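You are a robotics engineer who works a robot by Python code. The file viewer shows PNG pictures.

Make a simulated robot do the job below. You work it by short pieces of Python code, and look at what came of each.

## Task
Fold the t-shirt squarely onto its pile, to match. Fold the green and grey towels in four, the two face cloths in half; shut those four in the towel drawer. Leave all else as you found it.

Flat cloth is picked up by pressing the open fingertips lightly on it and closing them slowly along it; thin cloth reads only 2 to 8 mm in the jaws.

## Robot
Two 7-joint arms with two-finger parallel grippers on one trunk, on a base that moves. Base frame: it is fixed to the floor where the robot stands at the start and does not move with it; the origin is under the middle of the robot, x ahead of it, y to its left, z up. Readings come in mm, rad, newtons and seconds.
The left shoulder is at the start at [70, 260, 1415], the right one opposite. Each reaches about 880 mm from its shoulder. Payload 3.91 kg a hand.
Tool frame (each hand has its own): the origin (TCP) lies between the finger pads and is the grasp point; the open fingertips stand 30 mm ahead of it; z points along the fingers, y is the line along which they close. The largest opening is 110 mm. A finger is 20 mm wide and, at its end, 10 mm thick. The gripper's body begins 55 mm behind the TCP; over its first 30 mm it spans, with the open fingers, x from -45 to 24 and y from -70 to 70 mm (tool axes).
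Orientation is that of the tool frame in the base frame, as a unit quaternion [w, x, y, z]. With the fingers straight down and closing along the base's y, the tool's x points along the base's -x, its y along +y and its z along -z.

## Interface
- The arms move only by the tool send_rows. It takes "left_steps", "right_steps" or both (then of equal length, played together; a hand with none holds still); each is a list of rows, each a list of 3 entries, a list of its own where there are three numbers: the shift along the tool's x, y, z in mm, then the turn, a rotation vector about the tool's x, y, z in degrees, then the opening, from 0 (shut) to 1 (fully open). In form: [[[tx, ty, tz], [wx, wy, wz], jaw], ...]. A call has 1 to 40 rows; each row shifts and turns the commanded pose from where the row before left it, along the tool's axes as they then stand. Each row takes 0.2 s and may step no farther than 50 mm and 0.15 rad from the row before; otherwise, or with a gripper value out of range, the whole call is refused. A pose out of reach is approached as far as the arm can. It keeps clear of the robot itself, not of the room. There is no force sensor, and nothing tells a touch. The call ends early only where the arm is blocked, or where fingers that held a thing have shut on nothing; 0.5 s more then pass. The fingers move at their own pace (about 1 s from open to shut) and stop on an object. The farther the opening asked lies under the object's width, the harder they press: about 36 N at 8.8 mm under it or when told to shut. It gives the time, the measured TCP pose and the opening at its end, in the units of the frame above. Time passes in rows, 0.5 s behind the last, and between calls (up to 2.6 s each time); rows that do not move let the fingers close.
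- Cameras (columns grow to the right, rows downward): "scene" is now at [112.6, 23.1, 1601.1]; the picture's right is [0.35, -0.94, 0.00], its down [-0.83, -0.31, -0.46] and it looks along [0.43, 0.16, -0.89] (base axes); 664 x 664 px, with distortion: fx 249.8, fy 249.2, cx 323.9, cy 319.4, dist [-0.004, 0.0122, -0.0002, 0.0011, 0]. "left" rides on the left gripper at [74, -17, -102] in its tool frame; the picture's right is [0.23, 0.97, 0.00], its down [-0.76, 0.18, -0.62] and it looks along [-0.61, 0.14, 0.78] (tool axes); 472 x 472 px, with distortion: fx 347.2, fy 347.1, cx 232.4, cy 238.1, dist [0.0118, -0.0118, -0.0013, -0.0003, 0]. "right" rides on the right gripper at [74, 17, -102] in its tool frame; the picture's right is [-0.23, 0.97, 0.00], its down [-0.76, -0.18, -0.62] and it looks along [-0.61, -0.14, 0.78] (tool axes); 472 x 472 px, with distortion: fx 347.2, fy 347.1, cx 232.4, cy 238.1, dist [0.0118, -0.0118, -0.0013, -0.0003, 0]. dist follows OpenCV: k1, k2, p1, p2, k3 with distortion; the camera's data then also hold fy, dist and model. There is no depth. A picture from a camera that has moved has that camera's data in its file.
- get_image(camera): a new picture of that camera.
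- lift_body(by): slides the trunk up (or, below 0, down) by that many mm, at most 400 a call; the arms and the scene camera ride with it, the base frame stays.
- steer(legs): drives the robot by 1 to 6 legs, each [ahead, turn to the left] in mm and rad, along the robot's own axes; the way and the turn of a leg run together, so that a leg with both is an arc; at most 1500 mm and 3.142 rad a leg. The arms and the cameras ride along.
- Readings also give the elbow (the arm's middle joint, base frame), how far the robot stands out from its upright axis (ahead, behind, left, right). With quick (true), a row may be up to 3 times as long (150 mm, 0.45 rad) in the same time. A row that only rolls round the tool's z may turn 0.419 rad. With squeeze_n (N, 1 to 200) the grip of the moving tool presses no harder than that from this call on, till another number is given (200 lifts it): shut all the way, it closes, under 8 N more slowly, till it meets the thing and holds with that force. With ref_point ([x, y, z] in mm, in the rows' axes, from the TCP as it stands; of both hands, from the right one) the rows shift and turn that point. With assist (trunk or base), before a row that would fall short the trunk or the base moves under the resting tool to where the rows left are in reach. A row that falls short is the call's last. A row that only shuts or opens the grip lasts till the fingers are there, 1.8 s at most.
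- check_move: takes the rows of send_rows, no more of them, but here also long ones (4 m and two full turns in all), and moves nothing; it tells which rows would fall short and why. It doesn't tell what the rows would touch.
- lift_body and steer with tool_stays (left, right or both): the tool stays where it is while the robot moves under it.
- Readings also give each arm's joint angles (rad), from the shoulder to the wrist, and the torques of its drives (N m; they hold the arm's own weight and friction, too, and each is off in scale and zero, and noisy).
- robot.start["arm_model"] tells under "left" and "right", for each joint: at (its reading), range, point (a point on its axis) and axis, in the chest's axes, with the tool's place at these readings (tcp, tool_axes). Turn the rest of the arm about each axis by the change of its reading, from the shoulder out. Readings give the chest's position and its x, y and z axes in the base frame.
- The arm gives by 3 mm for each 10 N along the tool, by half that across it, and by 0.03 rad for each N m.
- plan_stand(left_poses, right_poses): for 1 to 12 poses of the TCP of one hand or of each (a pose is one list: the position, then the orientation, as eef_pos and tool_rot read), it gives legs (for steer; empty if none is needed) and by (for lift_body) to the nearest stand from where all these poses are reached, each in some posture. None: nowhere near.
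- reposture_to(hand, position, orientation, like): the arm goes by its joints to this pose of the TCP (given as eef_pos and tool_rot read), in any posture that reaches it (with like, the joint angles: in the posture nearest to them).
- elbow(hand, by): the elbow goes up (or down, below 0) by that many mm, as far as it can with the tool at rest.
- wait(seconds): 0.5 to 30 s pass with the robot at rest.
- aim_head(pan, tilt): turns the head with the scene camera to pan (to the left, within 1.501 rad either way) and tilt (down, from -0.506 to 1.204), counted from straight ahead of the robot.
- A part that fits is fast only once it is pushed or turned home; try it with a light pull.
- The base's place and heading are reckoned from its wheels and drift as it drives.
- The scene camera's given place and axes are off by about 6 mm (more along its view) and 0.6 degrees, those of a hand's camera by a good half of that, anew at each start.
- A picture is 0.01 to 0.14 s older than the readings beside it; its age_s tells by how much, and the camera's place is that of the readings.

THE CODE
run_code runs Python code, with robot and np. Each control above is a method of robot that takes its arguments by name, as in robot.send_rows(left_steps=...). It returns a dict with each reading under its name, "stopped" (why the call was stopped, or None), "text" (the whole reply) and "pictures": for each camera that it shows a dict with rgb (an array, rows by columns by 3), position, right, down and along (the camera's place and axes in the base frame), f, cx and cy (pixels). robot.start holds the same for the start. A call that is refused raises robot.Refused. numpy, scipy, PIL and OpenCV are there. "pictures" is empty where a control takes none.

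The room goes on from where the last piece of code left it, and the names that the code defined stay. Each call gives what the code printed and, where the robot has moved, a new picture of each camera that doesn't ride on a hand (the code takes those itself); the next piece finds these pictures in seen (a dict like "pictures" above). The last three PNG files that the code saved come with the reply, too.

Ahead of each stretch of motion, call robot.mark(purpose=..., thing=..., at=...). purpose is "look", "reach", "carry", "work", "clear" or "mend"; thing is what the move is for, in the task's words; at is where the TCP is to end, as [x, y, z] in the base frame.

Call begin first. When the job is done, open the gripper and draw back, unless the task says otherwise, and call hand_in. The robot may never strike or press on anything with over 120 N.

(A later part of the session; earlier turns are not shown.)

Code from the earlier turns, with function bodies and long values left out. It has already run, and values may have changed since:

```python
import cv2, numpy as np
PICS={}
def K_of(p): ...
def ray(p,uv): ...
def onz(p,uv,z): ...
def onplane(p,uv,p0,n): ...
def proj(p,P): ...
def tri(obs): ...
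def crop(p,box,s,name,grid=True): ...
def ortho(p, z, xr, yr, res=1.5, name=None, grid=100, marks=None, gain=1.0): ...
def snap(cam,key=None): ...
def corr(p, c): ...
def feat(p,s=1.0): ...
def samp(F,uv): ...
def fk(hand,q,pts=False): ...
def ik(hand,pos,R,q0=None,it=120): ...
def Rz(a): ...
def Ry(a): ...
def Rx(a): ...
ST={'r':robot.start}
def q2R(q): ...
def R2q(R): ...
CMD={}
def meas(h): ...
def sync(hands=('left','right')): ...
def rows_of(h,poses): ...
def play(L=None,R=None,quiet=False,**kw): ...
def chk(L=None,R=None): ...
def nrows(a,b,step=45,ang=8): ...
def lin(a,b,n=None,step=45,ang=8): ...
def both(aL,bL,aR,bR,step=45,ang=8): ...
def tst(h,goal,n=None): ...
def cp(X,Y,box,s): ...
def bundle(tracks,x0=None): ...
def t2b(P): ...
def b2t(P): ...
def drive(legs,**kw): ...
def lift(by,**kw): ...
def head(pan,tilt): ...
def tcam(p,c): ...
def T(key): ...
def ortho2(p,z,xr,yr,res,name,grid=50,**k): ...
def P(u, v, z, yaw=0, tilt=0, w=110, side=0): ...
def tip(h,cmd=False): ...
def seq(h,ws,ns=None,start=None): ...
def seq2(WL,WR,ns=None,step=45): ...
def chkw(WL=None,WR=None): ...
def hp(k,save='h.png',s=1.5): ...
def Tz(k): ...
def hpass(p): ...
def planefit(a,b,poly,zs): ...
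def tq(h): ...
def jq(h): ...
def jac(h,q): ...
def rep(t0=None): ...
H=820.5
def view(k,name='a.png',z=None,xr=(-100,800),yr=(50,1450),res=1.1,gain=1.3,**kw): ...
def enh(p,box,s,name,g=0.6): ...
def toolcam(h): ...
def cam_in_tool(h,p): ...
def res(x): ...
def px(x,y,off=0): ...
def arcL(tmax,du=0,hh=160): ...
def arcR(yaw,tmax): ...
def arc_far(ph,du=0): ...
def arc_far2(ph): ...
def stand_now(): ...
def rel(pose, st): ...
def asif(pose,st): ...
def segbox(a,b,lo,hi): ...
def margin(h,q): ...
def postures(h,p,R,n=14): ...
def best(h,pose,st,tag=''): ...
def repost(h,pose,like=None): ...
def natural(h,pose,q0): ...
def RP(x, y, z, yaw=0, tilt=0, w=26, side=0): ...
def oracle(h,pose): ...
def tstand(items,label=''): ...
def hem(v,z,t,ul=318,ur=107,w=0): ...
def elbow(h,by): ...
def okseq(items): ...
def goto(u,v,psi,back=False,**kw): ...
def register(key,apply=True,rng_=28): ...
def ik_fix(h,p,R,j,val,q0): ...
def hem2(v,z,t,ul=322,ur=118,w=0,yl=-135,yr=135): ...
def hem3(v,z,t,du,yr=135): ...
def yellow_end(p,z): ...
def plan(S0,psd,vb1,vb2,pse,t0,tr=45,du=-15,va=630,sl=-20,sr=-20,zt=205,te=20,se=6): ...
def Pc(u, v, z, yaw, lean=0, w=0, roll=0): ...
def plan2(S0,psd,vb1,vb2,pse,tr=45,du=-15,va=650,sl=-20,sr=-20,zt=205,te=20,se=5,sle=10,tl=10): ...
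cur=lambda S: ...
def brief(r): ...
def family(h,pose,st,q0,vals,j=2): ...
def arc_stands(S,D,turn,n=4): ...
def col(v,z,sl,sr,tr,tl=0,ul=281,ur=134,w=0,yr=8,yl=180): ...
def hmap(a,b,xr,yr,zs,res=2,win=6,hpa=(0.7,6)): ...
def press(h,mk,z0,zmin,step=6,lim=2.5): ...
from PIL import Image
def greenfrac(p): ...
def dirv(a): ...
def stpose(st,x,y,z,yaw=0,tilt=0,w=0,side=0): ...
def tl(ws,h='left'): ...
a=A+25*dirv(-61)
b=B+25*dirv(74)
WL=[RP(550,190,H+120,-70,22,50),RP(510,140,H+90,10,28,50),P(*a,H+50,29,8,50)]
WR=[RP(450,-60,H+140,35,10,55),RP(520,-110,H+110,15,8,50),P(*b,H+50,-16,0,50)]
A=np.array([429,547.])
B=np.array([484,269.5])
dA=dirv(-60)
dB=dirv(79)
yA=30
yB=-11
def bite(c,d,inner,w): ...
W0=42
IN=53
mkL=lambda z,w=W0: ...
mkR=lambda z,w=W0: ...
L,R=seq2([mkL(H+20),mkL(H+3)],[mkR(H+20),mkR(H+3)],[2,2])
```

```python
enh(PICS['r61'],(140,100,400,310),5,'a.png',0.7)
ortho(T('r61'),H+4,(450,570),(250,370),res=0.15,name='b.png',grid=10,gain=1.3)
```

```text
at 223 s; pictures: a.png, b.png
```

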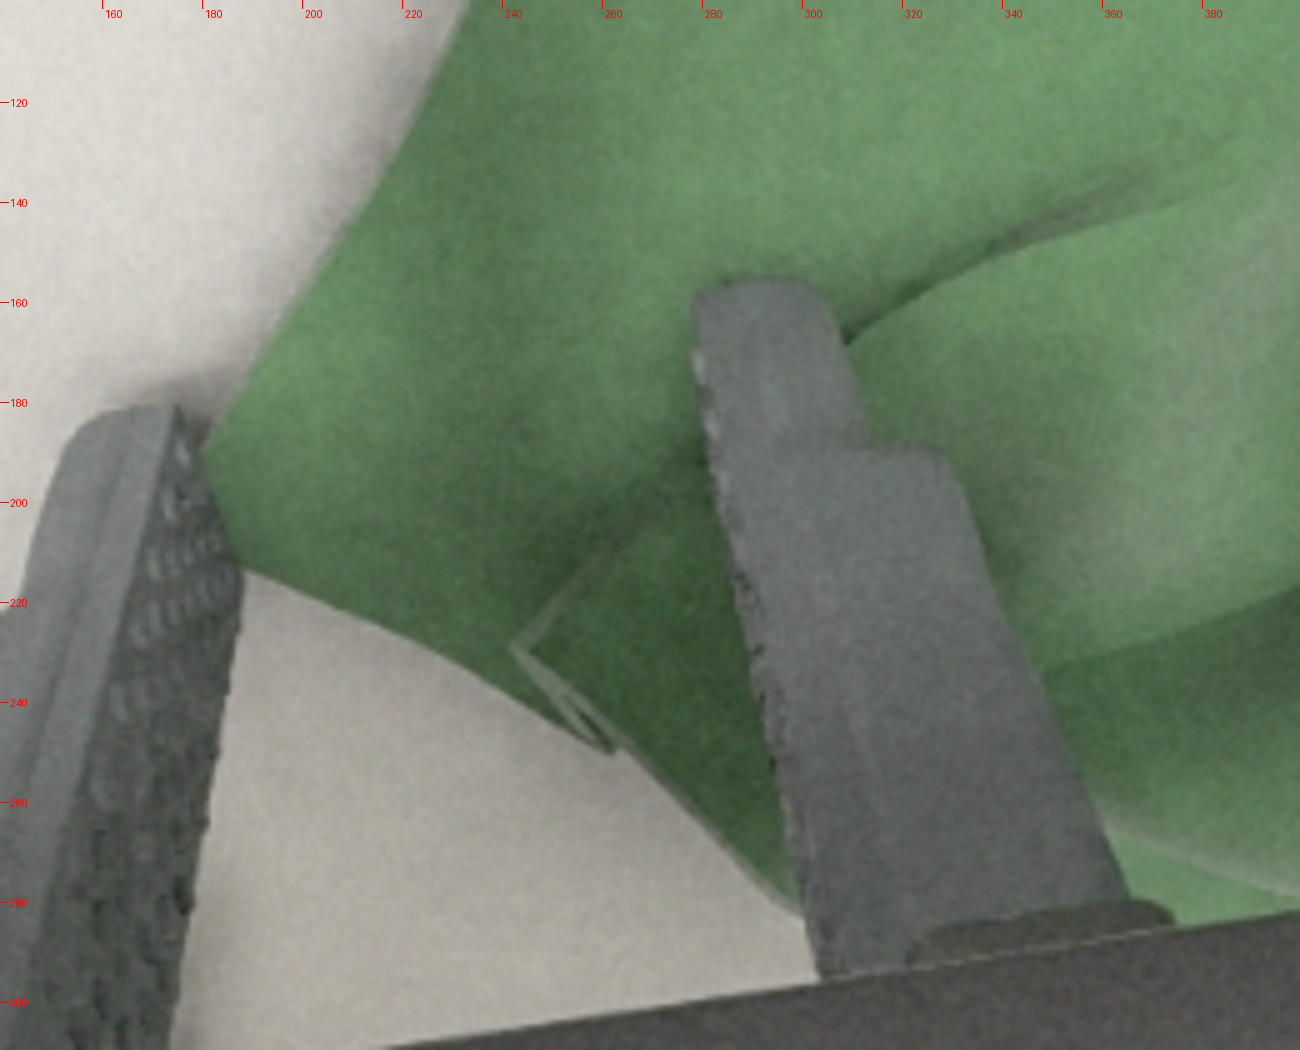

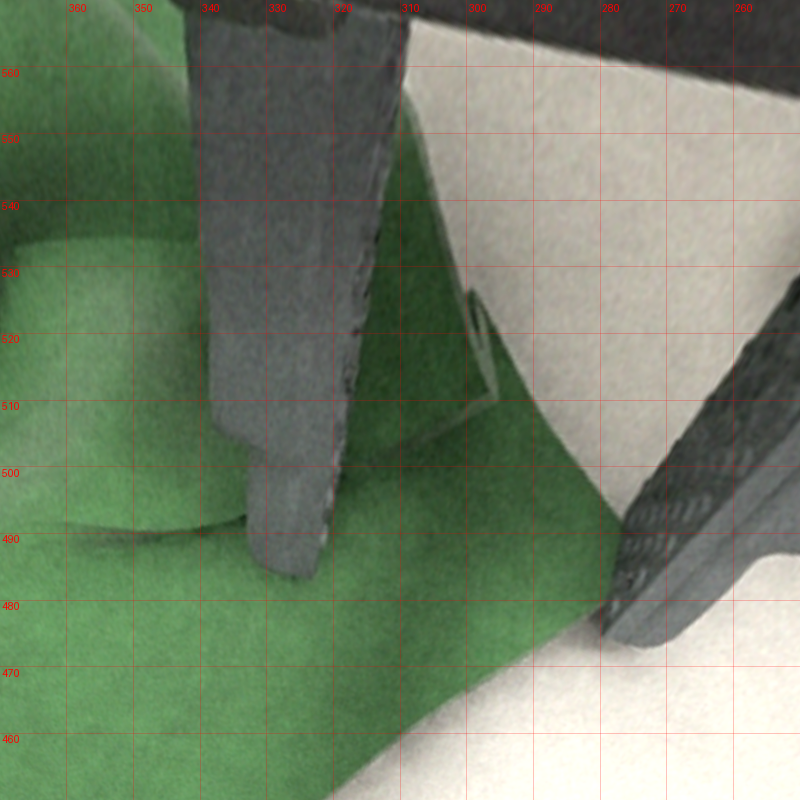

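```python
ws=[W0,36,30,24,18,12,6,0]
WL=[mkL(H+1.5,w) for w in ws];WR=[mkR(H+2,w) for w in ws]
L,R=seq2(WL,WR,[1]*len(ws))
L+= [L[-1]]*2; R+=[R[-1]]*2
play(L,R,squeeze_n=200); rep(); hp('62')
```

```text
t=226.5 stopped=None
 left: pos [785.9, -768.9, 854.4] err [-1.1, 1.3, 2.4] w 5.8 elbow [619.0, -508.0, 1065.0] q [0.284, -0.136, -0.447, 1.288, 0.038, -1.604, 1.223]
 right: pos [775.0, -954.0, 855.8] err [0.1, -0.5, 3.3] w 0.0 elbow [577.0, -977.0, 1247.0] q [1.14, -0.01, -1.946, 0.709, -1.005, -0.024, 2.293]
 base [345.9, -570.3, -0.544] chest z 1415.2 out [620.0, 280.0, 320.0, 320.0]
 ** left joints allow a turn about the tool's z of : [6.283, 0.0]
 ** right joints allow a turn about the tool's z of : [3.142, -5.76]
left cmd [455.5 501.1 822. ] err [-1.3  1.   2.4] w 5.8 tq [14.02 -7.01  0.14  5.75  0.05  0.1  -0.03]
right cmd [494.1 321.5 822.5] err [ 0.5 -0.5  3.3] w 0.0 tq [24.19 -2.91  4.34  0.67  0.31  0.28 -0.05]
at 227 s; pictures: scene, h.png
```

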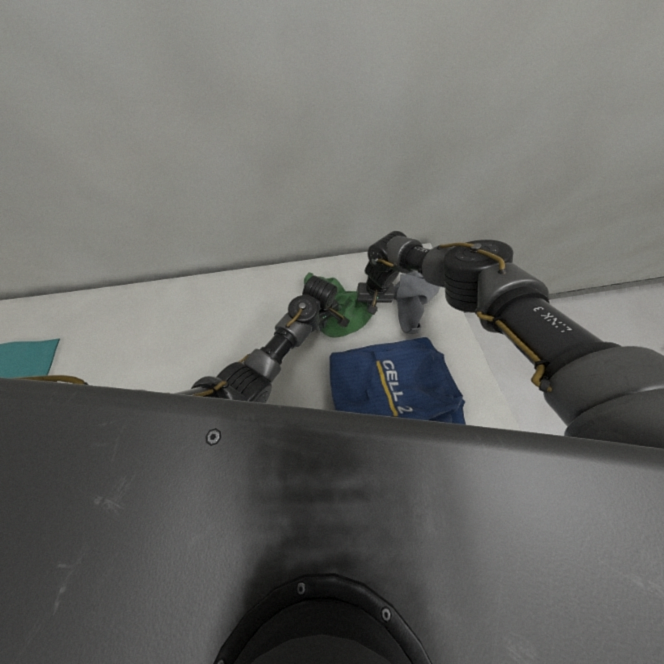

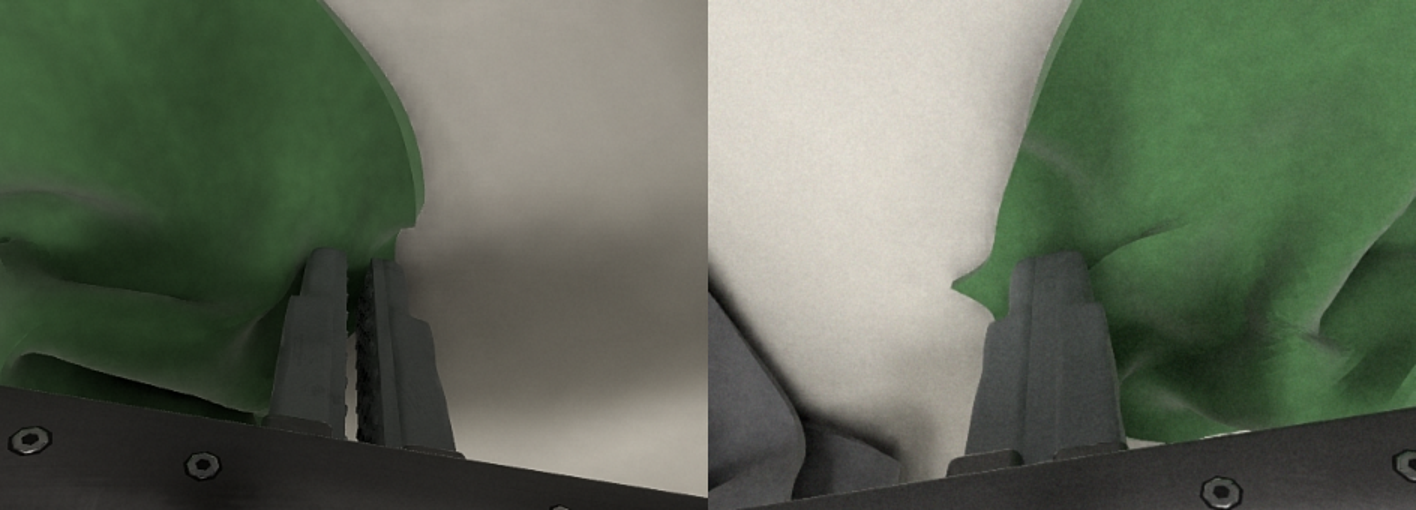

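```python
robot.mark(purpose='mend',thing='green towel',at=[float(x) for x in t2b([480,305,H+30])])
R=seq('right',[P(494,321,H+14,yB,0,0),P(484,308,H+30,0,0,45)],[1,3])
play(None,R); hp('63')
ortho(T('r63'),H+4,(420,570),(250,400),res=0.18,name='b.png',grid=10,gain=1.3)
```

```text
t=227.8 stopped=None
 left: pos [786.3, -770.2, 854.3] err [-0.7, -0.0, 2.3] w 5.8 elbow [619.0, -509.0, 1066.0] q [0.284, -0.138, -0.449, 1.286, 0.038, -1.602, 1.223]
 right: pos [761.2, -962.8, 879.8] err [-0.3, 0.9, -0.7] w 45.4 elbow [571.0, -1013.0, 1272.0] q [1.216, 0.077, -1.993, 0.93, -1.011, -0.028, 2.227]
 base [345.9, -570.3, -0.544] chest z 1415.6 out [620.0, 280.0, 320.0, 340.0]
 ** right joints allow a turn about the tool's z of : [3.665, -5.585]
at 228 s; pictures: scene, h.png, b.png
```

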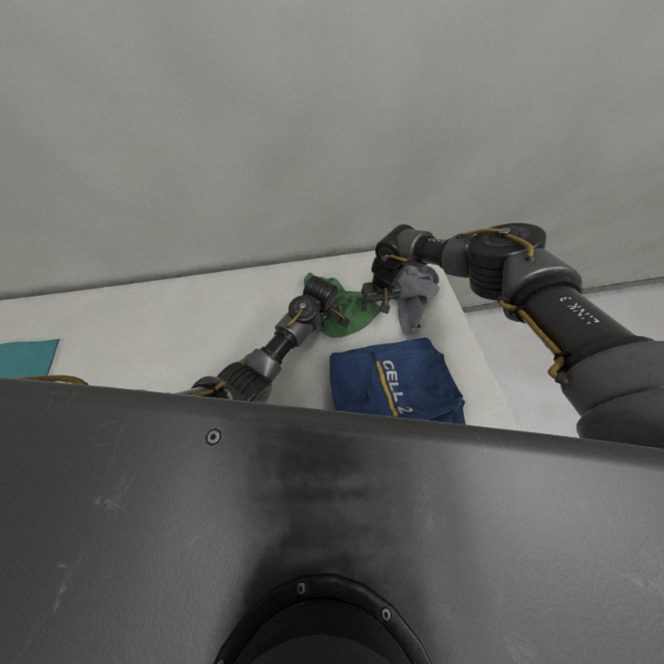

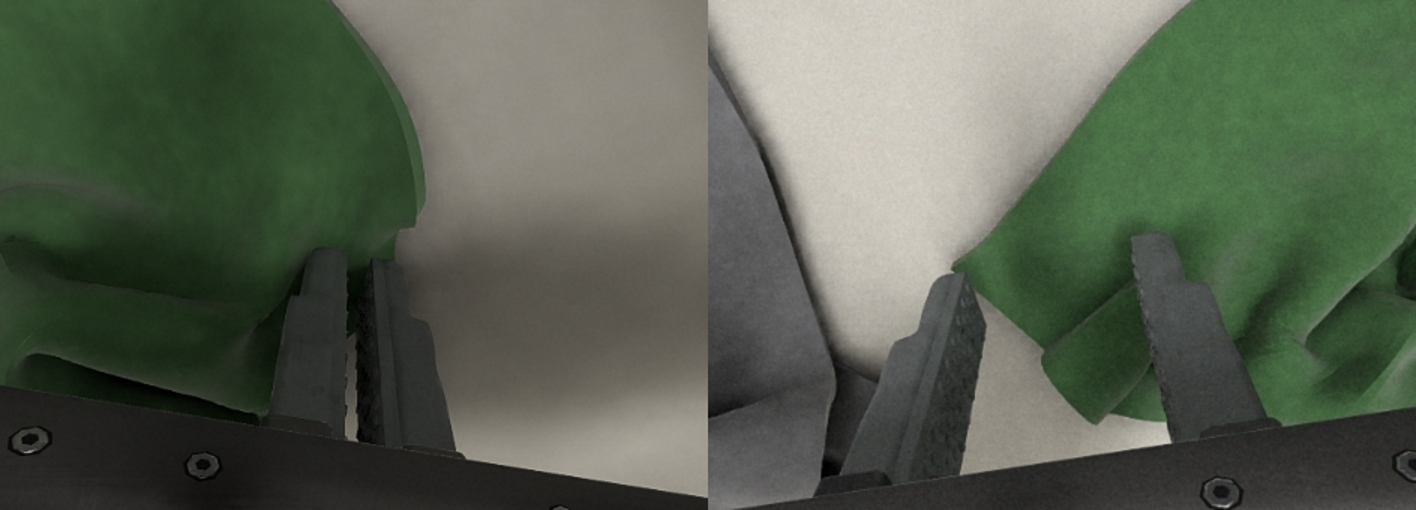

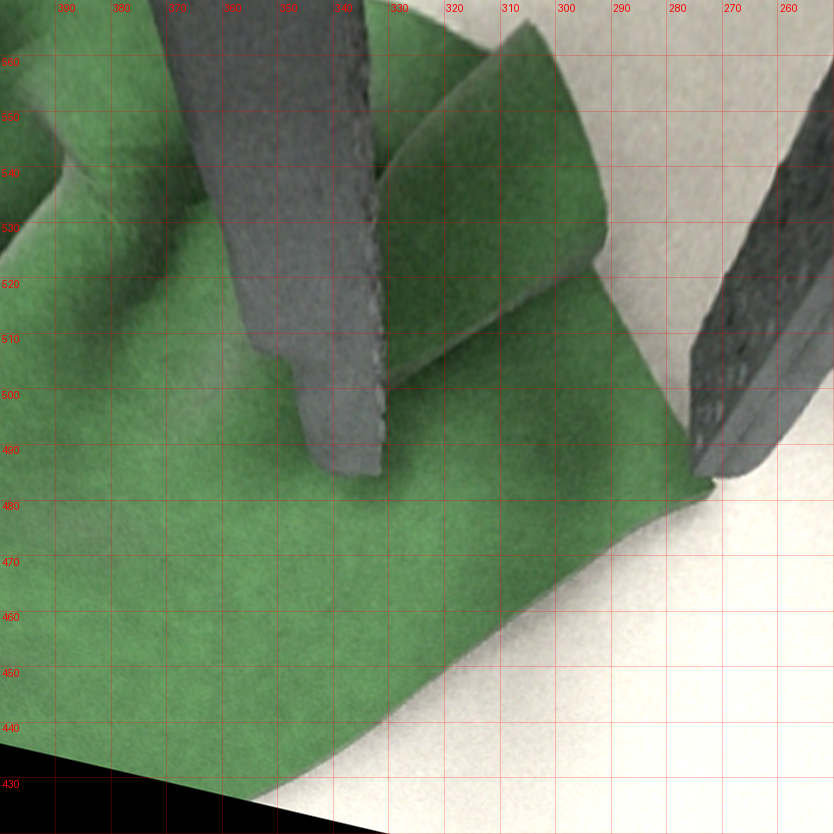

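```python
B=np.array([482,272.]); dB=dirv(99); yB=9; W0=40; IN_R=53
mkR=lambda z,w=W0:P(*bite(B,dB,IN_R,w),z,yB,0,w)
R=seq('right',[mkR(H+14),mkR(H+1.2)],[2,2])
play(None,R,quiet=True); rep()
e=(tip('right')-tip('right',True))[2]
if e<3.6:
    R=seq('right',[mkR(H+1.2,w) for w in (34,28,22,16,10,5,0,0,0)],[1]*9)
    play(None,R,quiet=True); rep()
hp('64')
```

```text
left cmd [455.5 501.1 822. ] err [-0.4 -0.3  2.4] w 2.9 tq [14.38 -6.58 -0.03  5.53  0.14 -0.11  0.01]
right cmd [476.8 304.6 821.7] err [-0.6  0.5  1.8] w 39.6 tq [26.79 -0.61  4.48  0.45 -0.12 -0.1  -0.02]
left cmd [455.5 501.1 822. ] err [-0.4 -0.4  2.4] w 2.9 tq [14.37 -5.91 -0.5   5.43  0.14  0.06  0.01]
right cmd [473.7 324.3 821.7] err [ 0.1 -0.8  2. ] w 5.0 tq [26.   -2.02  4.98  0.63  0.02  0.24 -0.01]
at 231 s; pictures: scene, h.png
```

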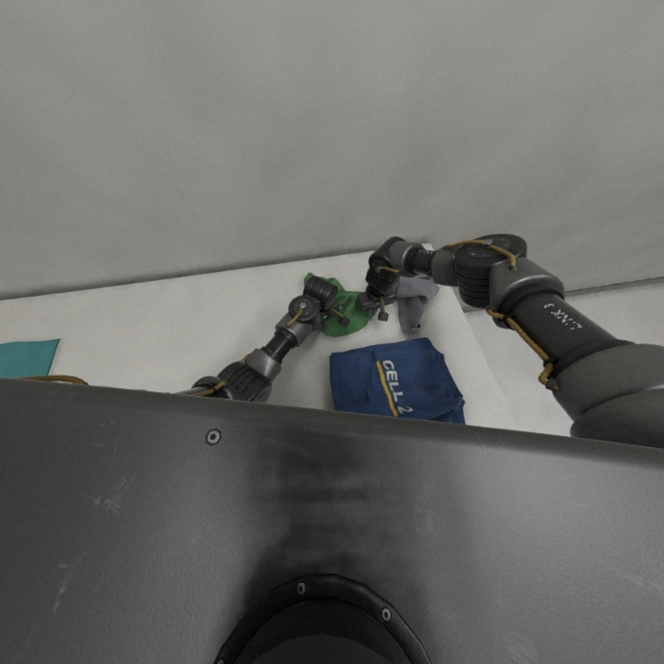

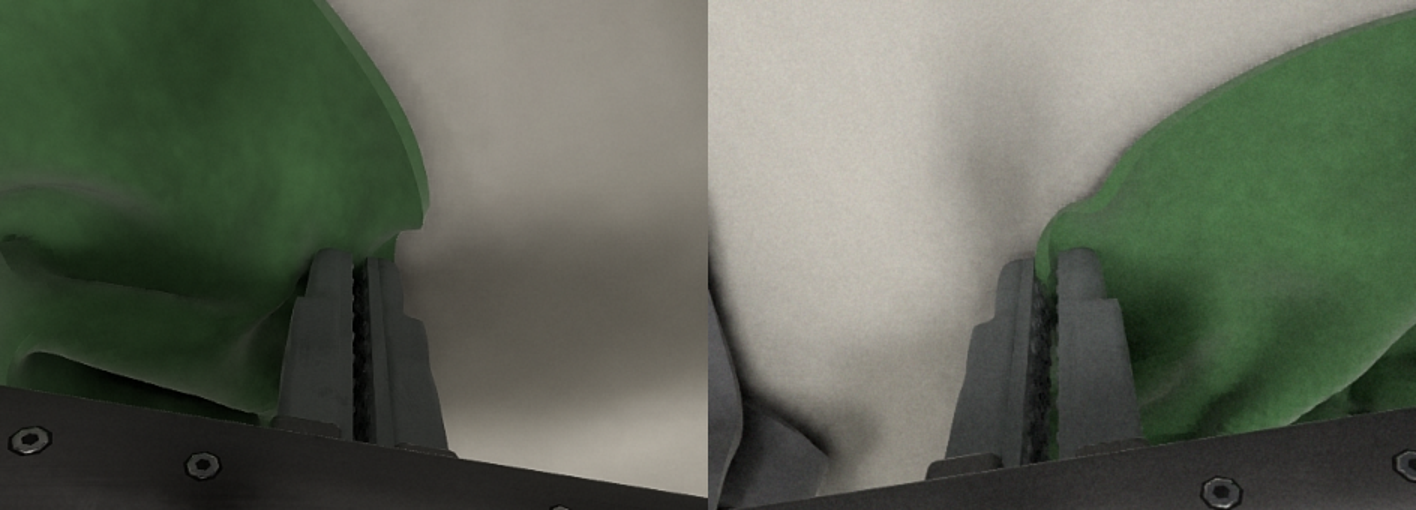

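```python
st=stand_now()
print([rel(CMD[h],st)[0].round() for h in ('left','right')])
prof=[(30,8,490,70,550,-125,45,10),(100,25,530,100,555,-125,45,-15),(200,40,570,120,570,-120,45,-40),(300,55,580,120,580,-120,45,-45),(400,65,580,120,580,-120,45,-45),(480,75,590,120,590,-120,45,-45),(550,80,600,120,600,-120,45,-45)]
WL=[RP(xl,yl,H+z,al,t,0) for z,t,xl,yl,xr,yr,al,ar in prof]
WR=[RP(xr,yr,H+z,ar,t,0) for z,t,xl,yl,xr,yr,al,ar in prof]
L,R=seq2(WL,WR,step=40); print(len(L))
t=chk(L,R)['text']
if 'short' not in t:
    robot.mark(purpose='carry',thing='green towel',at=[float(x) for x in WL[-1][0]])
    play(L,R); hp('65')
```

```text
[array([ 481.,   57., -564.]), array([ 545., -108., -564.])]
21
every row is in reach
STOPPED t: 236.4
left_eef_pos: [882.9, -755.4, 1121.8]
left_tool_rot: [0.348, -0.109, 0.891, -0.271]
left_width: 0.0
left_joint angles: [0.726, 0.471, -1.162, 2.091, 0.105, -1.592, 1.89]
left_joint torques: [18.2, 1.2, 6.29, 4.01, 0.92, 0.08, 0.02]
left_elbow: [823.0, -385.0, 1161.0]
right_eef_pos: [758.4, -960.9, 1120.3]
right_tool_rot: [0.437, 0.549, 0.71, 0.051]
right_width: 4.7
right_joint angles: [0.569, 0.361, -0.803, 2.082, -0.525, -1.59, 2.161]
right_joint torques: [20.72, -0.23, 6.7, 5.96, 0.77, 0.07, 0.0]
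right_elbow: [395.0, -1037.0, 1122.0]
left joints allow a turn about the tool's z of: [5.411, -1.396]
right joints allow a turn about the tool's z of: [1.571, -5.411]
trunk travel left (down, up): [-925.0, 15.0]
robot x, y, heading: [345.9, -570.3, -0.544]
stands out: [590.0, 280.0, 480.0, 450.0]
chest position: [346.5, -571.5, 1415.0]
chest axes: [[0.8551, -0.5185, -0.0006], [0.5185, 0.8551, 0.0002], [0.0004, -0.0005, 1.0]]
head pan, tilt: [0.098, 1.1]
stopped in row 14 (left hand): the held thing left the tool; the commanded pose is now the measured one
t=236.4 stopped=stopped in row 14 (left hand): the held thing left the tool; the commanded pose is now the measured one
 left: pos [882.9, -755.4, 1121.8] err [-13.2, 7.5, -253.9] w 0.0 elbow [823.0, -385.0, 1161.0] q [0.726, 0.471, -1.162, 2.091, 0.105, -1.592, 1.89]
 right: pos [758.4, -960.9, 1120.3] err [-13.5, 7.3, -255.4] w 4.7 elbow [395.0, -1037.0, 1122.0] q [0.569, 0.361, -0.803, 2.082, -0.525, -1.59, 2.161]
 base [345.9, -570.3, -0.544] chest z 1415.0 out [590.0, 280.0, 480.0, 450.0]
 ** left joints allow a turn about the tool's z of : [5.411, -1.396]
 ** right joints allow a turn about the tool's z of : [1.571, -5.411]
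 ** stopped in row 14 (left hand) : the held thing left the tool; the commanded pose is now the measured one
at 237 s; pictures: scene, h.png
```

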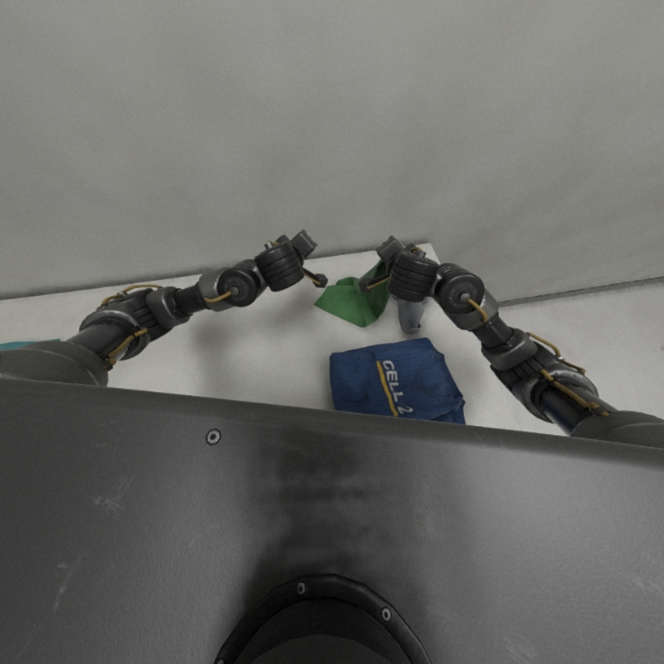

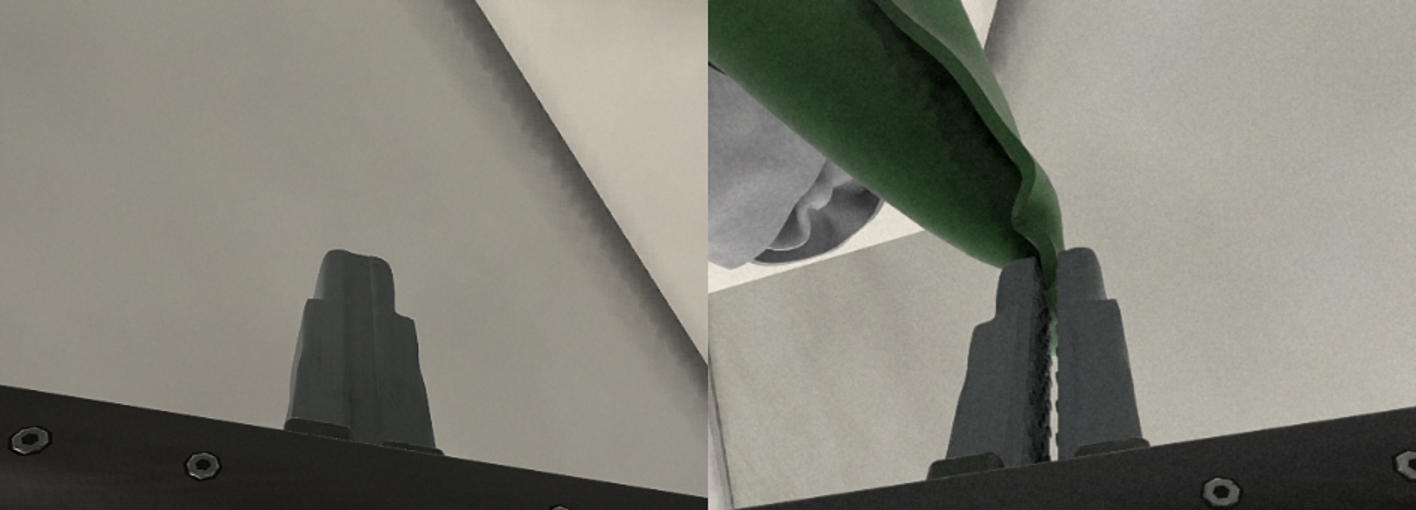

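```python
PICS['s65']=snap('scene'); enh(PICS['s65'],(280,210,450,380),7,'a.png',0.7)
ortho(T('s65'),H+4,(330,760),(150,700),res=0.55,name='b.png',grid=50,gain=1.5)
rep()
Image.fromarray(np.hstack([PICS['l65']['rgb'],PICS['r65']['rgb']])).save('h.png')
```

```text
left cmd [ 566.7  535.4 1103.5] err [0. 0. 0.] w 0.0 tq [18.2   1.2   6.29  4.01  0.92  0.08  0.02]
right cmd [ 503.2  303.6 1101.9] err [0. 0. 0.] w 4.7 tq [20.72 -0.23  6.7   5.96  0.77  0.07  0.  ]
at 239 s; pictures: a.png, b.png, h.png
```

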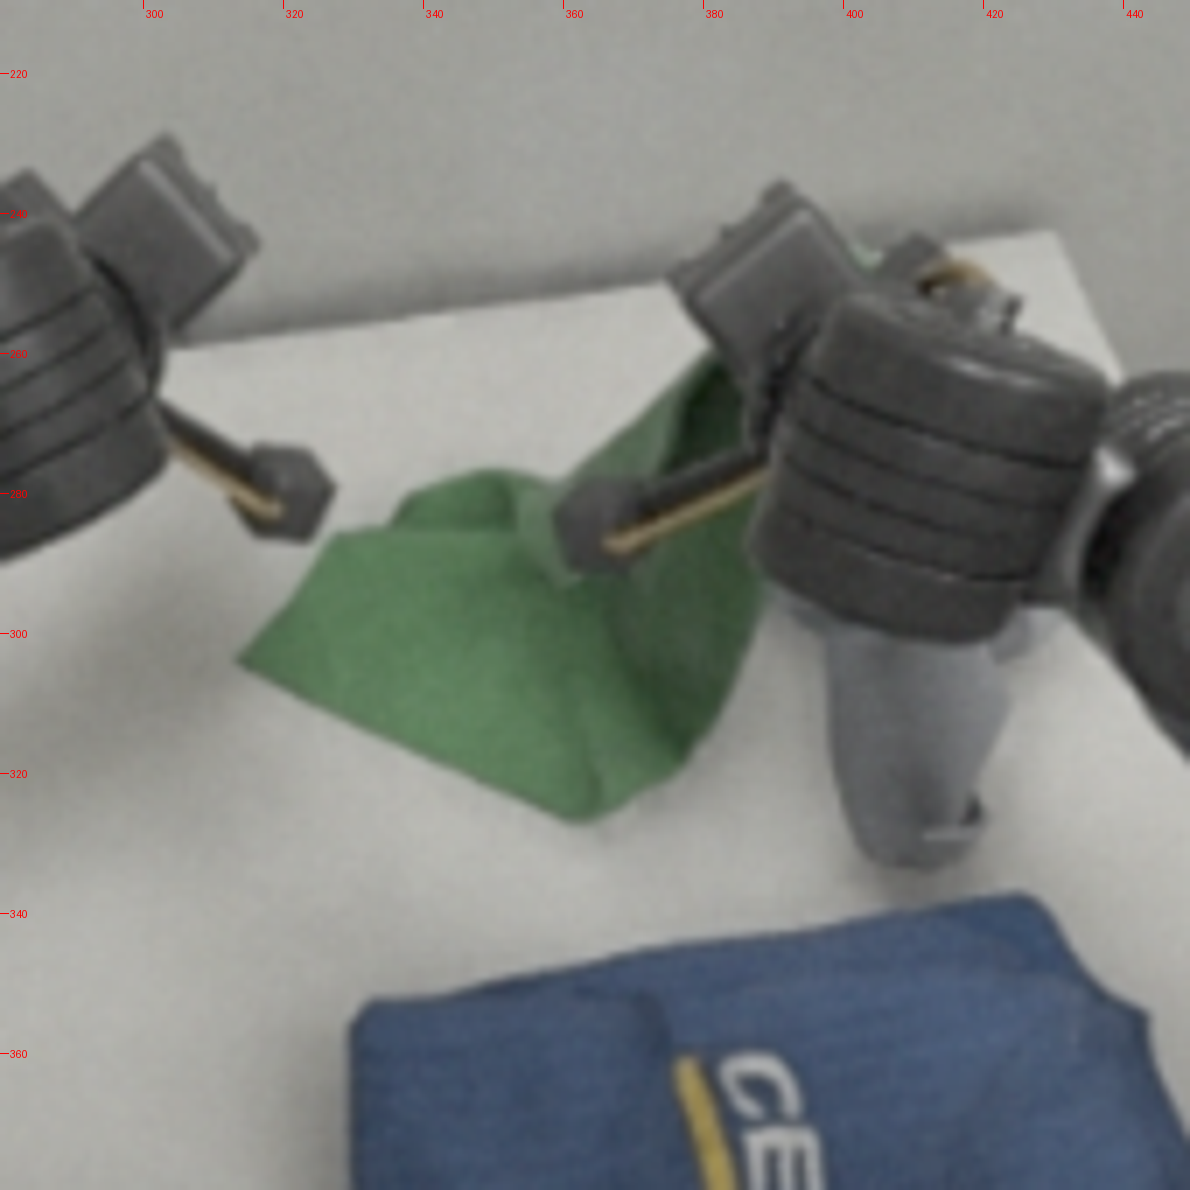

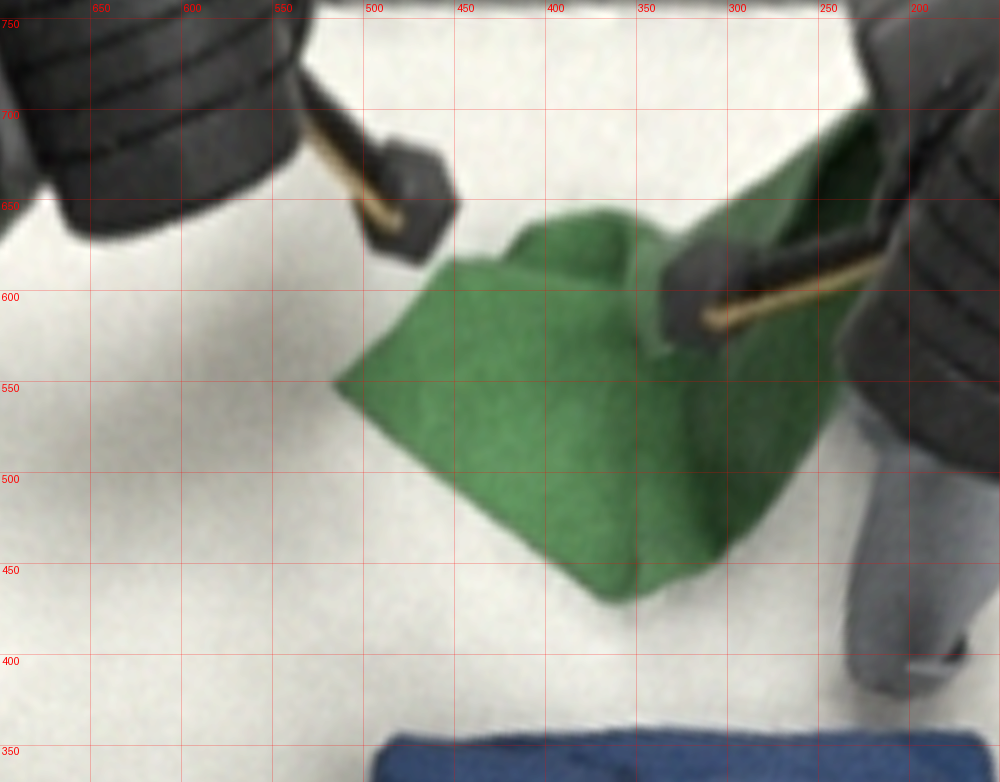

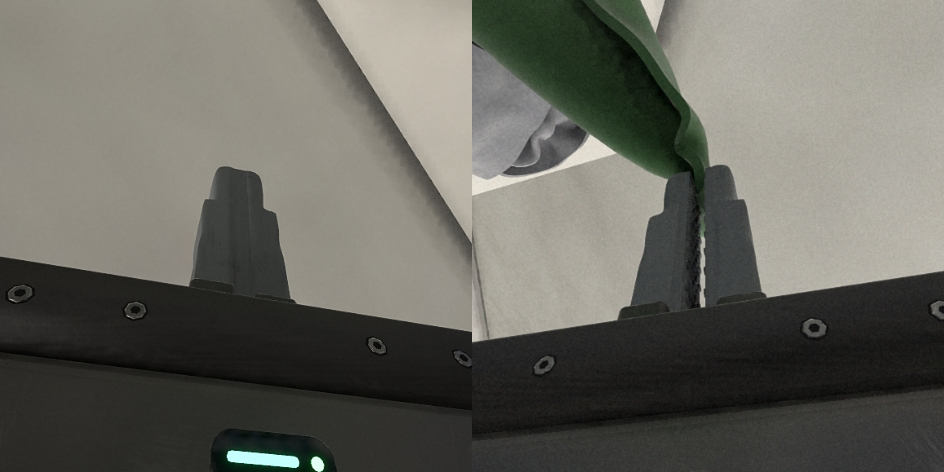

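```python
st0=stand_now()
C=np.array([548,515.]); dC=dirv(-85); yC=5
Rn=tuple(CMD['right'])
for psi in (-22,-25):
    st=(st0[0],st0[1],psi,1415)
    items=[(asif(tuple(CMD['left']),st0) if False else stpose(st,560,170,H+200,40,40),Rn,st),(P(*(C+35*dC),H+60,yC,5,55),Rn,st),(P(*(C+40*dC),H,yC,0,50),Rn,st),(P(*(C+68*dC),H,yC,0,0),Rn,st)]
    print(psi,okseq(items))
    items+=[(stpose(st,570,200,H+100,35,20),stpose(st,580,-70,H+290,-90,45),st),(stpose(st,560,280,H+250,45,40),stpose(st,560,-130,H+310,-140,40),st),(stpose(st,540,260,H+360,45,55),stpose(st,540,-190,H+360,-170,45),st)]
    print(psi,okseq(items))
    items+=[(stpose(st,400,230,H+320,45,55),stpose(st,400,-230,H+320,-180,45),st),(stpose(st,520,230,H+170,45,30),stpose(st,520,-230,H+170,-190,20),st),(stpose(st,370,230,H+10,45,0),stpose(st,370,-230,H+10,-200,0),st)]
    print(psi,okseq(items))
```

```text
-22 OK
-22 r:7 (1 is at the shoulder)
-22 l:8, 9 (1 is at the shoulder) | r:7, 8, 9, 10 (1 is at the shoulder)
-25 OK
-25 r:7 (1 is at the shoulder)
-25 l:8, 9 (1 is at the shoulder) | r:7, 8, 9, 10 (1 is at the shoulder)
at 239 s; pictures: scene
```

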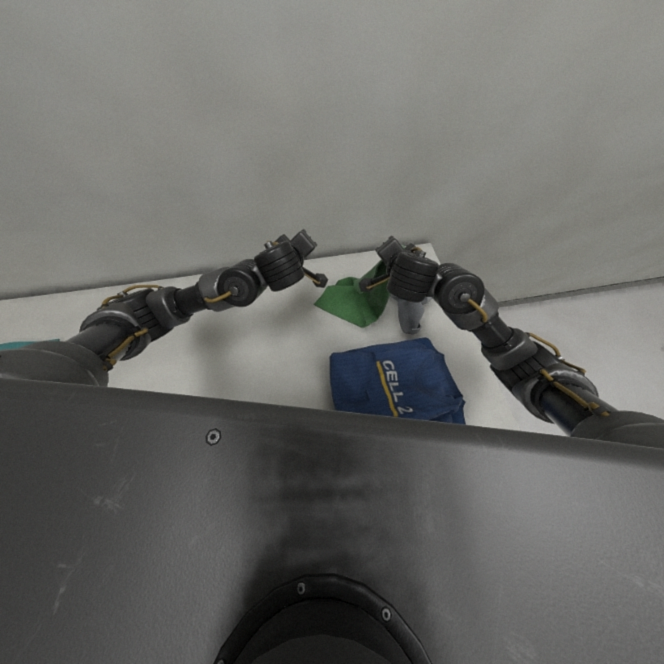

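```python
for yaw in (-135,-150,-165,-180):
    ws=[RP(580,-110,H+290,-90,45,0),RP(560,-170,H+310,-130,35,0),RP(540,-230,H+330,yaw,35,0),RP(450,-230,H+320,yaw,40,0),RP(560,-230,H+170,yaw,15,0),RP(410,-230,H+10,yaw,0,0),RP(410,-230,H+10,yaw-25,0,0)]
    print(yaw,tl(ws,'right'))
for x in (400,450,500):
  for t in (45,60):
    print(x,t,tl([RP(x,230,H+320,45,t,0)]))
```

```text
-135 right hand would fall short: row 3, 4 (row 3: joint 6 at its end (1 is at the shoulder); short by 9.0 mm and 0.017 rad; another posture of the arm reaches the last pose; with assist the robot looks for a place from which the rows are in reach)
-150 right hand would fall short: row 3, 4 (row 3: joint 6 at its end (1 is at the shoulder); short by 9.0 mm and 0.052 rad; another posture of the arm reaches the last pose; with assist the robot looks for a place from which the rows are in reach)
-165 right hand would fall short: row 3, 4, 5, 6, 7 (row 3: joint 6, 7 at its end (1 is at the shoulder); short by 7.0 mm and 0.07 rad; another posture of the arm reaches the last pose; with assist the robot looks for a place from which the rows are in reach)
-180 right hand would fall short: row 3, 4, 5 (row 3: joint 6, 7 at its end (1 is at the shoulder); short by 19.0 mm and 0.244 rad; another posture of the arm reaches the last pose; with assist the robot looks for a place from which the rows are in reach)
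400 45 left hand would fall short: row 1 (row 1: joint 4 at its end (1 is at the shoulder); short by 79.0 mm and 0.035 rad; the last pose is in reach with the trunk moved by -350.0 mm; with assist the robot looks for a place from which the rows are in reach)
400 60 left hand would fall short: row 1 (row 1: joint 4 at its end (1 is at the shoulder); short by 82.0 mm and 0.052 rad; the last pose is in reach with the trunk moved by -450.0 mm; with assist the robot looks for a place from which the rows are in reach)
450 45 left hand would fall short: row 1 (row 1: joint 4 at its end (1 is at the shoulder); short by 33.0 mm and 0.017 rad; the last pose is in reach with the trunk moved by -300.0 mm; with assist the robot looks for a place from which the rows are in reach)
450 60 left hand would fall short: row 1 (row 1: joint 4 at its end (1 is at the shoulder); short by 38.0 mm and 0.035 rad; the last pose is in reach with the trunk moved by -400.0 mm; with assist the robot looks for a place from which the rows are in reach)
500 45 OK
500 60 OK
at 239 s; pictures: scene
```

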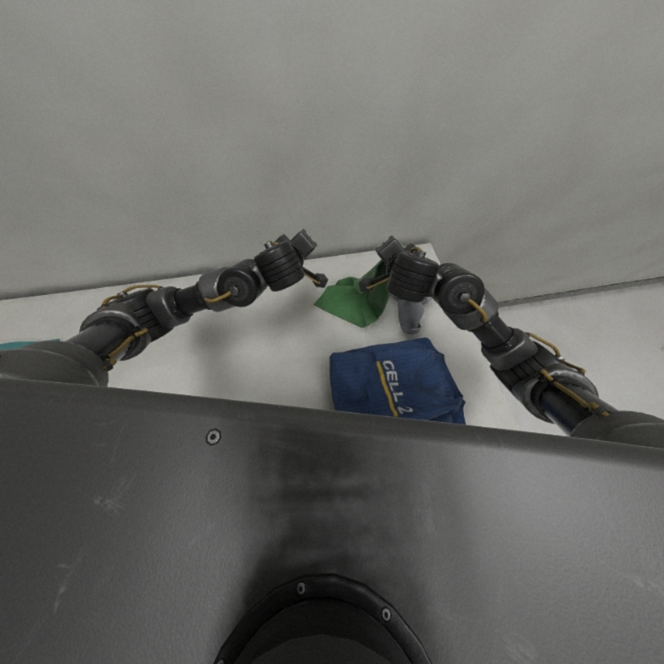

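```python
robot.mark(purpose='mend',thing='green towel',at=[float(x) for x in t2b([*(C+40*dC),H+30])])
drive([[0,float(np.radians(-9))]],tool_stays='both')
L=seq('left',[P(545,510,H+150,20,25,55),P(*(C+30*dC),H+45,yC,0,55)])
if 'short' not in chk(L,None)['text']:
    play(L,None); hp('66')
    ortho(T('l66'),H+4,(470,630),(390,550),res=0.2,name='b.png',grid=10,gain=1.3)
```

```text
t=241.2 stopped=None
 left: pos [883.2, -753.9, 1122.2] err [0.0, 0.0, 0.0] w 0.0 elbow [866.0, -392.0, 1182.0] q [0.698, 0.67, -1.169, 2.227, 0.115, -1.651, 2.025]
 right: pos [759.4, -959.3, 1120.9] err [0.0, 0.0, 0.0] w 4.7 elbow [384.0, -1025.0, 1138.0] q [0.689, 0.232, -0.949, 1.936, -0.529, -1.515, 2.171]
 base [347.1, -574.0, -0.702] chest z 1415.1 out [600.0, 280.0, 550.0, 390.0]
 base in table frame [-21. 569.] -24.3
every row is in reach
t=244.1 stopped=None
 left: pos [873.9, -812.6, 895.0] err [-0.2, -1.0, -0.5] w 54.7 elbow [682.0, -568.0, 1086.0] q [0.431, -0.089, -0.232, 1.229, 0.168, -1.667, 0.593]
 right: pos [759.3, -959.3, 1120.7] err [-0.1, 0.0, -0.2] w 4.7 elbow [383.0, -1025.0, 1138.0] q [0.689, 0.232, -0.948, 1.936, -0.529, -1.513, 2.171]
 base [347.1, -574.0, -0.702] chest z 1415.1 out [610.0, 280.0, 320.0, 390.0]
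 ** left joints allow a turn about the tool's z of : [6.283, -2.618]
at 244 s; pictures: scene, h.png, b.png
```

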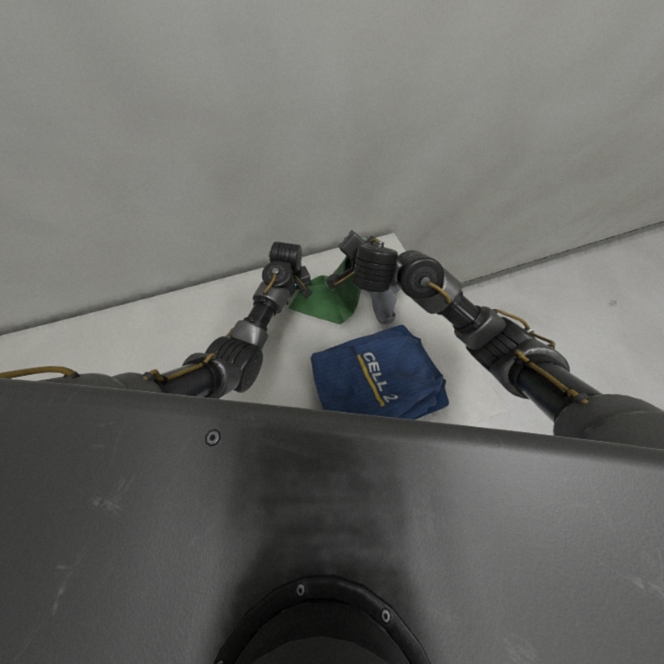

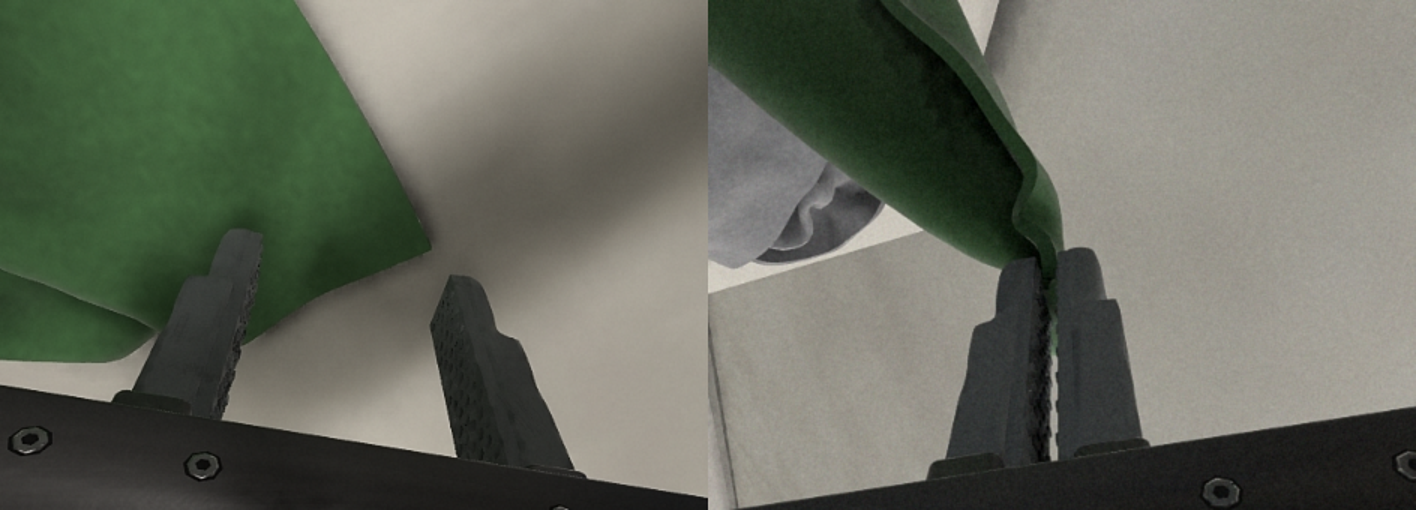

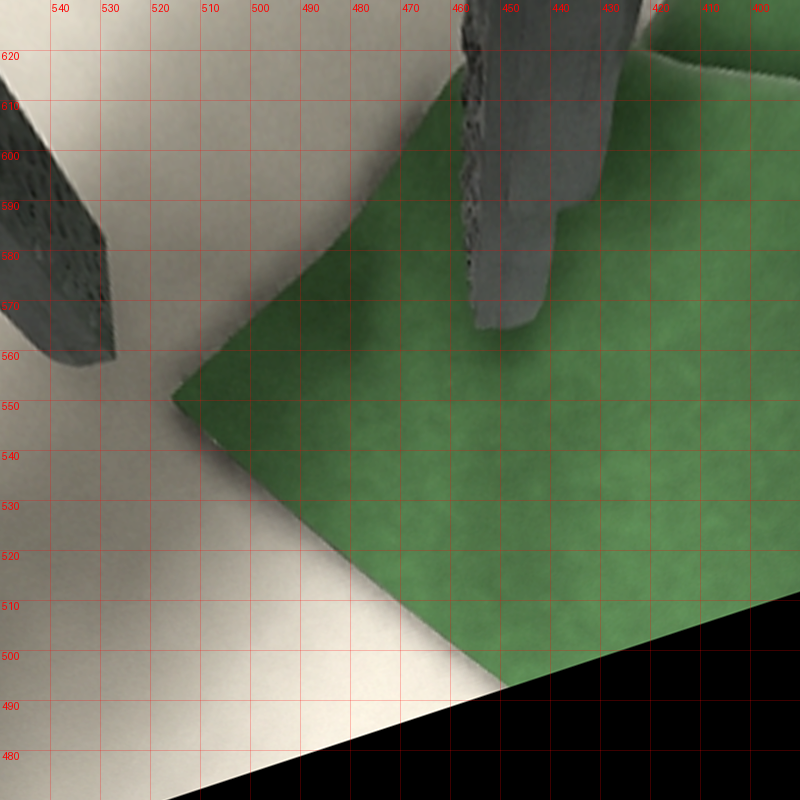

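```python
C=np.array([551,516.]); dC=dirv(-88); yC=2; W0=46; IN=61
mkL=lambda z,w=W0:P(*bite(C,dC,IN,w),z,yC,0,w)
L=seq('left',[mkL(H+16),mkL(H+1.2)],[2,2])
play(L,None,quiet=True); rep(); hp('67',None)
e=(tip('left')-tip('left',True))[2]
if e<3.4:
    L=seq('left',[mkL(H+1.2,w) for w in (40,34,28,22,16,10,5,0,0,0,0)],[1]*11)
    play(L,None,quiet=True); rep()
hp('68',None)
Image.fromarray(np.hstack([PICS['l67']['rgb'][:340],PICS['l68']['rgb'][:340]])).resize((1416,510),Image.BICUBIC).save('h.png')
```

```text
left cmd [552.3 478.  821.7] err [ 0.  -1.6  2.3] w 45.7 tq [17.05 -2.61  0.2   5.28  0.08 -0.09 -0.04]
right cmd [ 503.6  305.4 1102.5] err [-1.1  0.1  0.2] w 4.7 tq [23.83 -1.47  7.    5.92  0.92  0.14  0.  ]
left cmd [553.1 455.  821.7] err [ 0.9 -0.6  2.4] w 0.0 tq [17.75 -5.2  -0.4   4.85  0.    0.12 -0.01]
right cmd [ 503.6  305.4 1102.5] err [-0.9  0.4  0.2] w 4.7 tq [23.17 -1.83  7.04  5.85  0.87  0.12  0.  ]
at 248 s; pictures: scene, h.png
```

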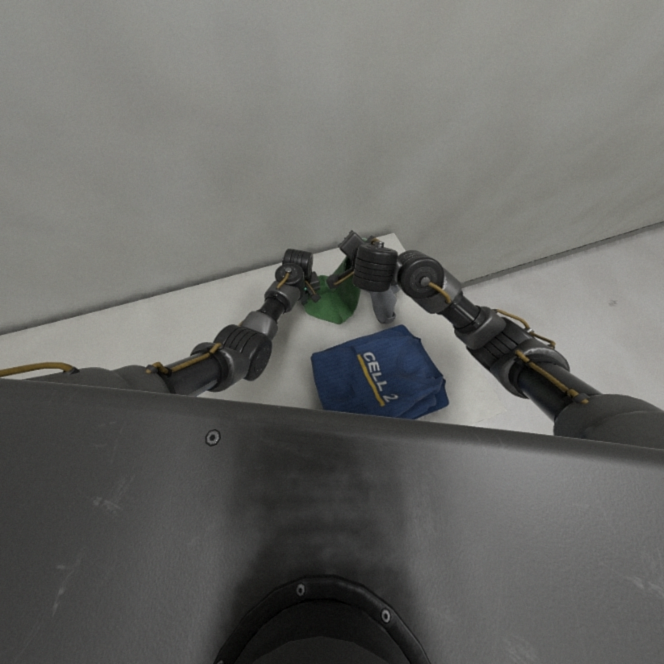

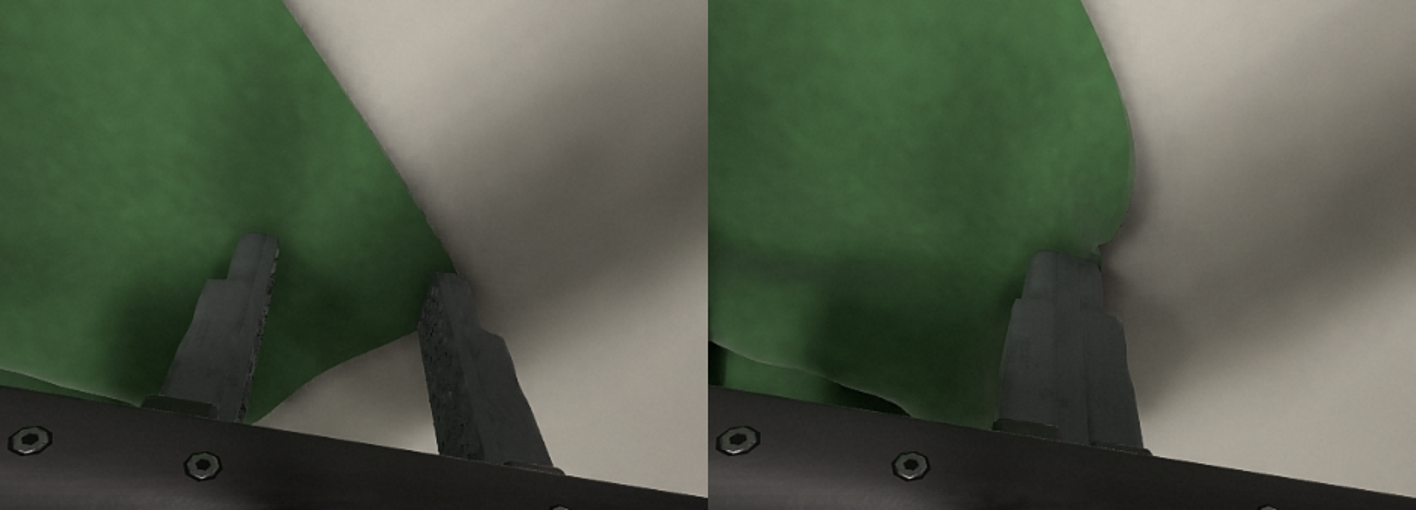

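```python
def toolR(k):
    p=PICS[k]; Cb=np.stack([p['right'],p['down'],p['along']],1)
    p0=PICS['l68'] if k[0]=='l' else PICS['r68']; h='left' if k[0]=='l' else 'right'
    Ct=meas(h)[1].T@np.stack([p0['right'],p0['down'],p0['along']],1)
    return Cb@Ct.T
for k in ('l61','l62','l67','l68','r61','r62','r64'):
    Rr=toolR(k); print(k,'y-axis z',Rr[2,1].round(4),'x-axis z',Rr[2,0].round(4))
print(meas('left')[1].round(4), ST['r']['left_tool_rot'])
enh(PICS['l68'],(160,100,340,280),6,'a.png',0.6)
```

```text
l61 y-axis z 0.0008 x-axis z 0.0001
l62 y-axis z 0.0028 x-axis z -0.0023
l67 y-axis z -0.0008 x-axis z -0.0021
l68 y-axis z -0.0015 x-axis z -0.0042
r61 y-axis z 0.0092 x-axis z 0.0003
r62 y-axis z 0.0035 x-axis z -0.005
r64 y-axis z 0.0024 x-axis z 0.0016
[[-0.971  0.238  0.004]
 [ 0.238  0.971 -0.003]
 [-0.004 -0.002 -1.   ]] [0.002, 0.12, 0.993, -0.001]
at 248 s; pictures: a.png
```

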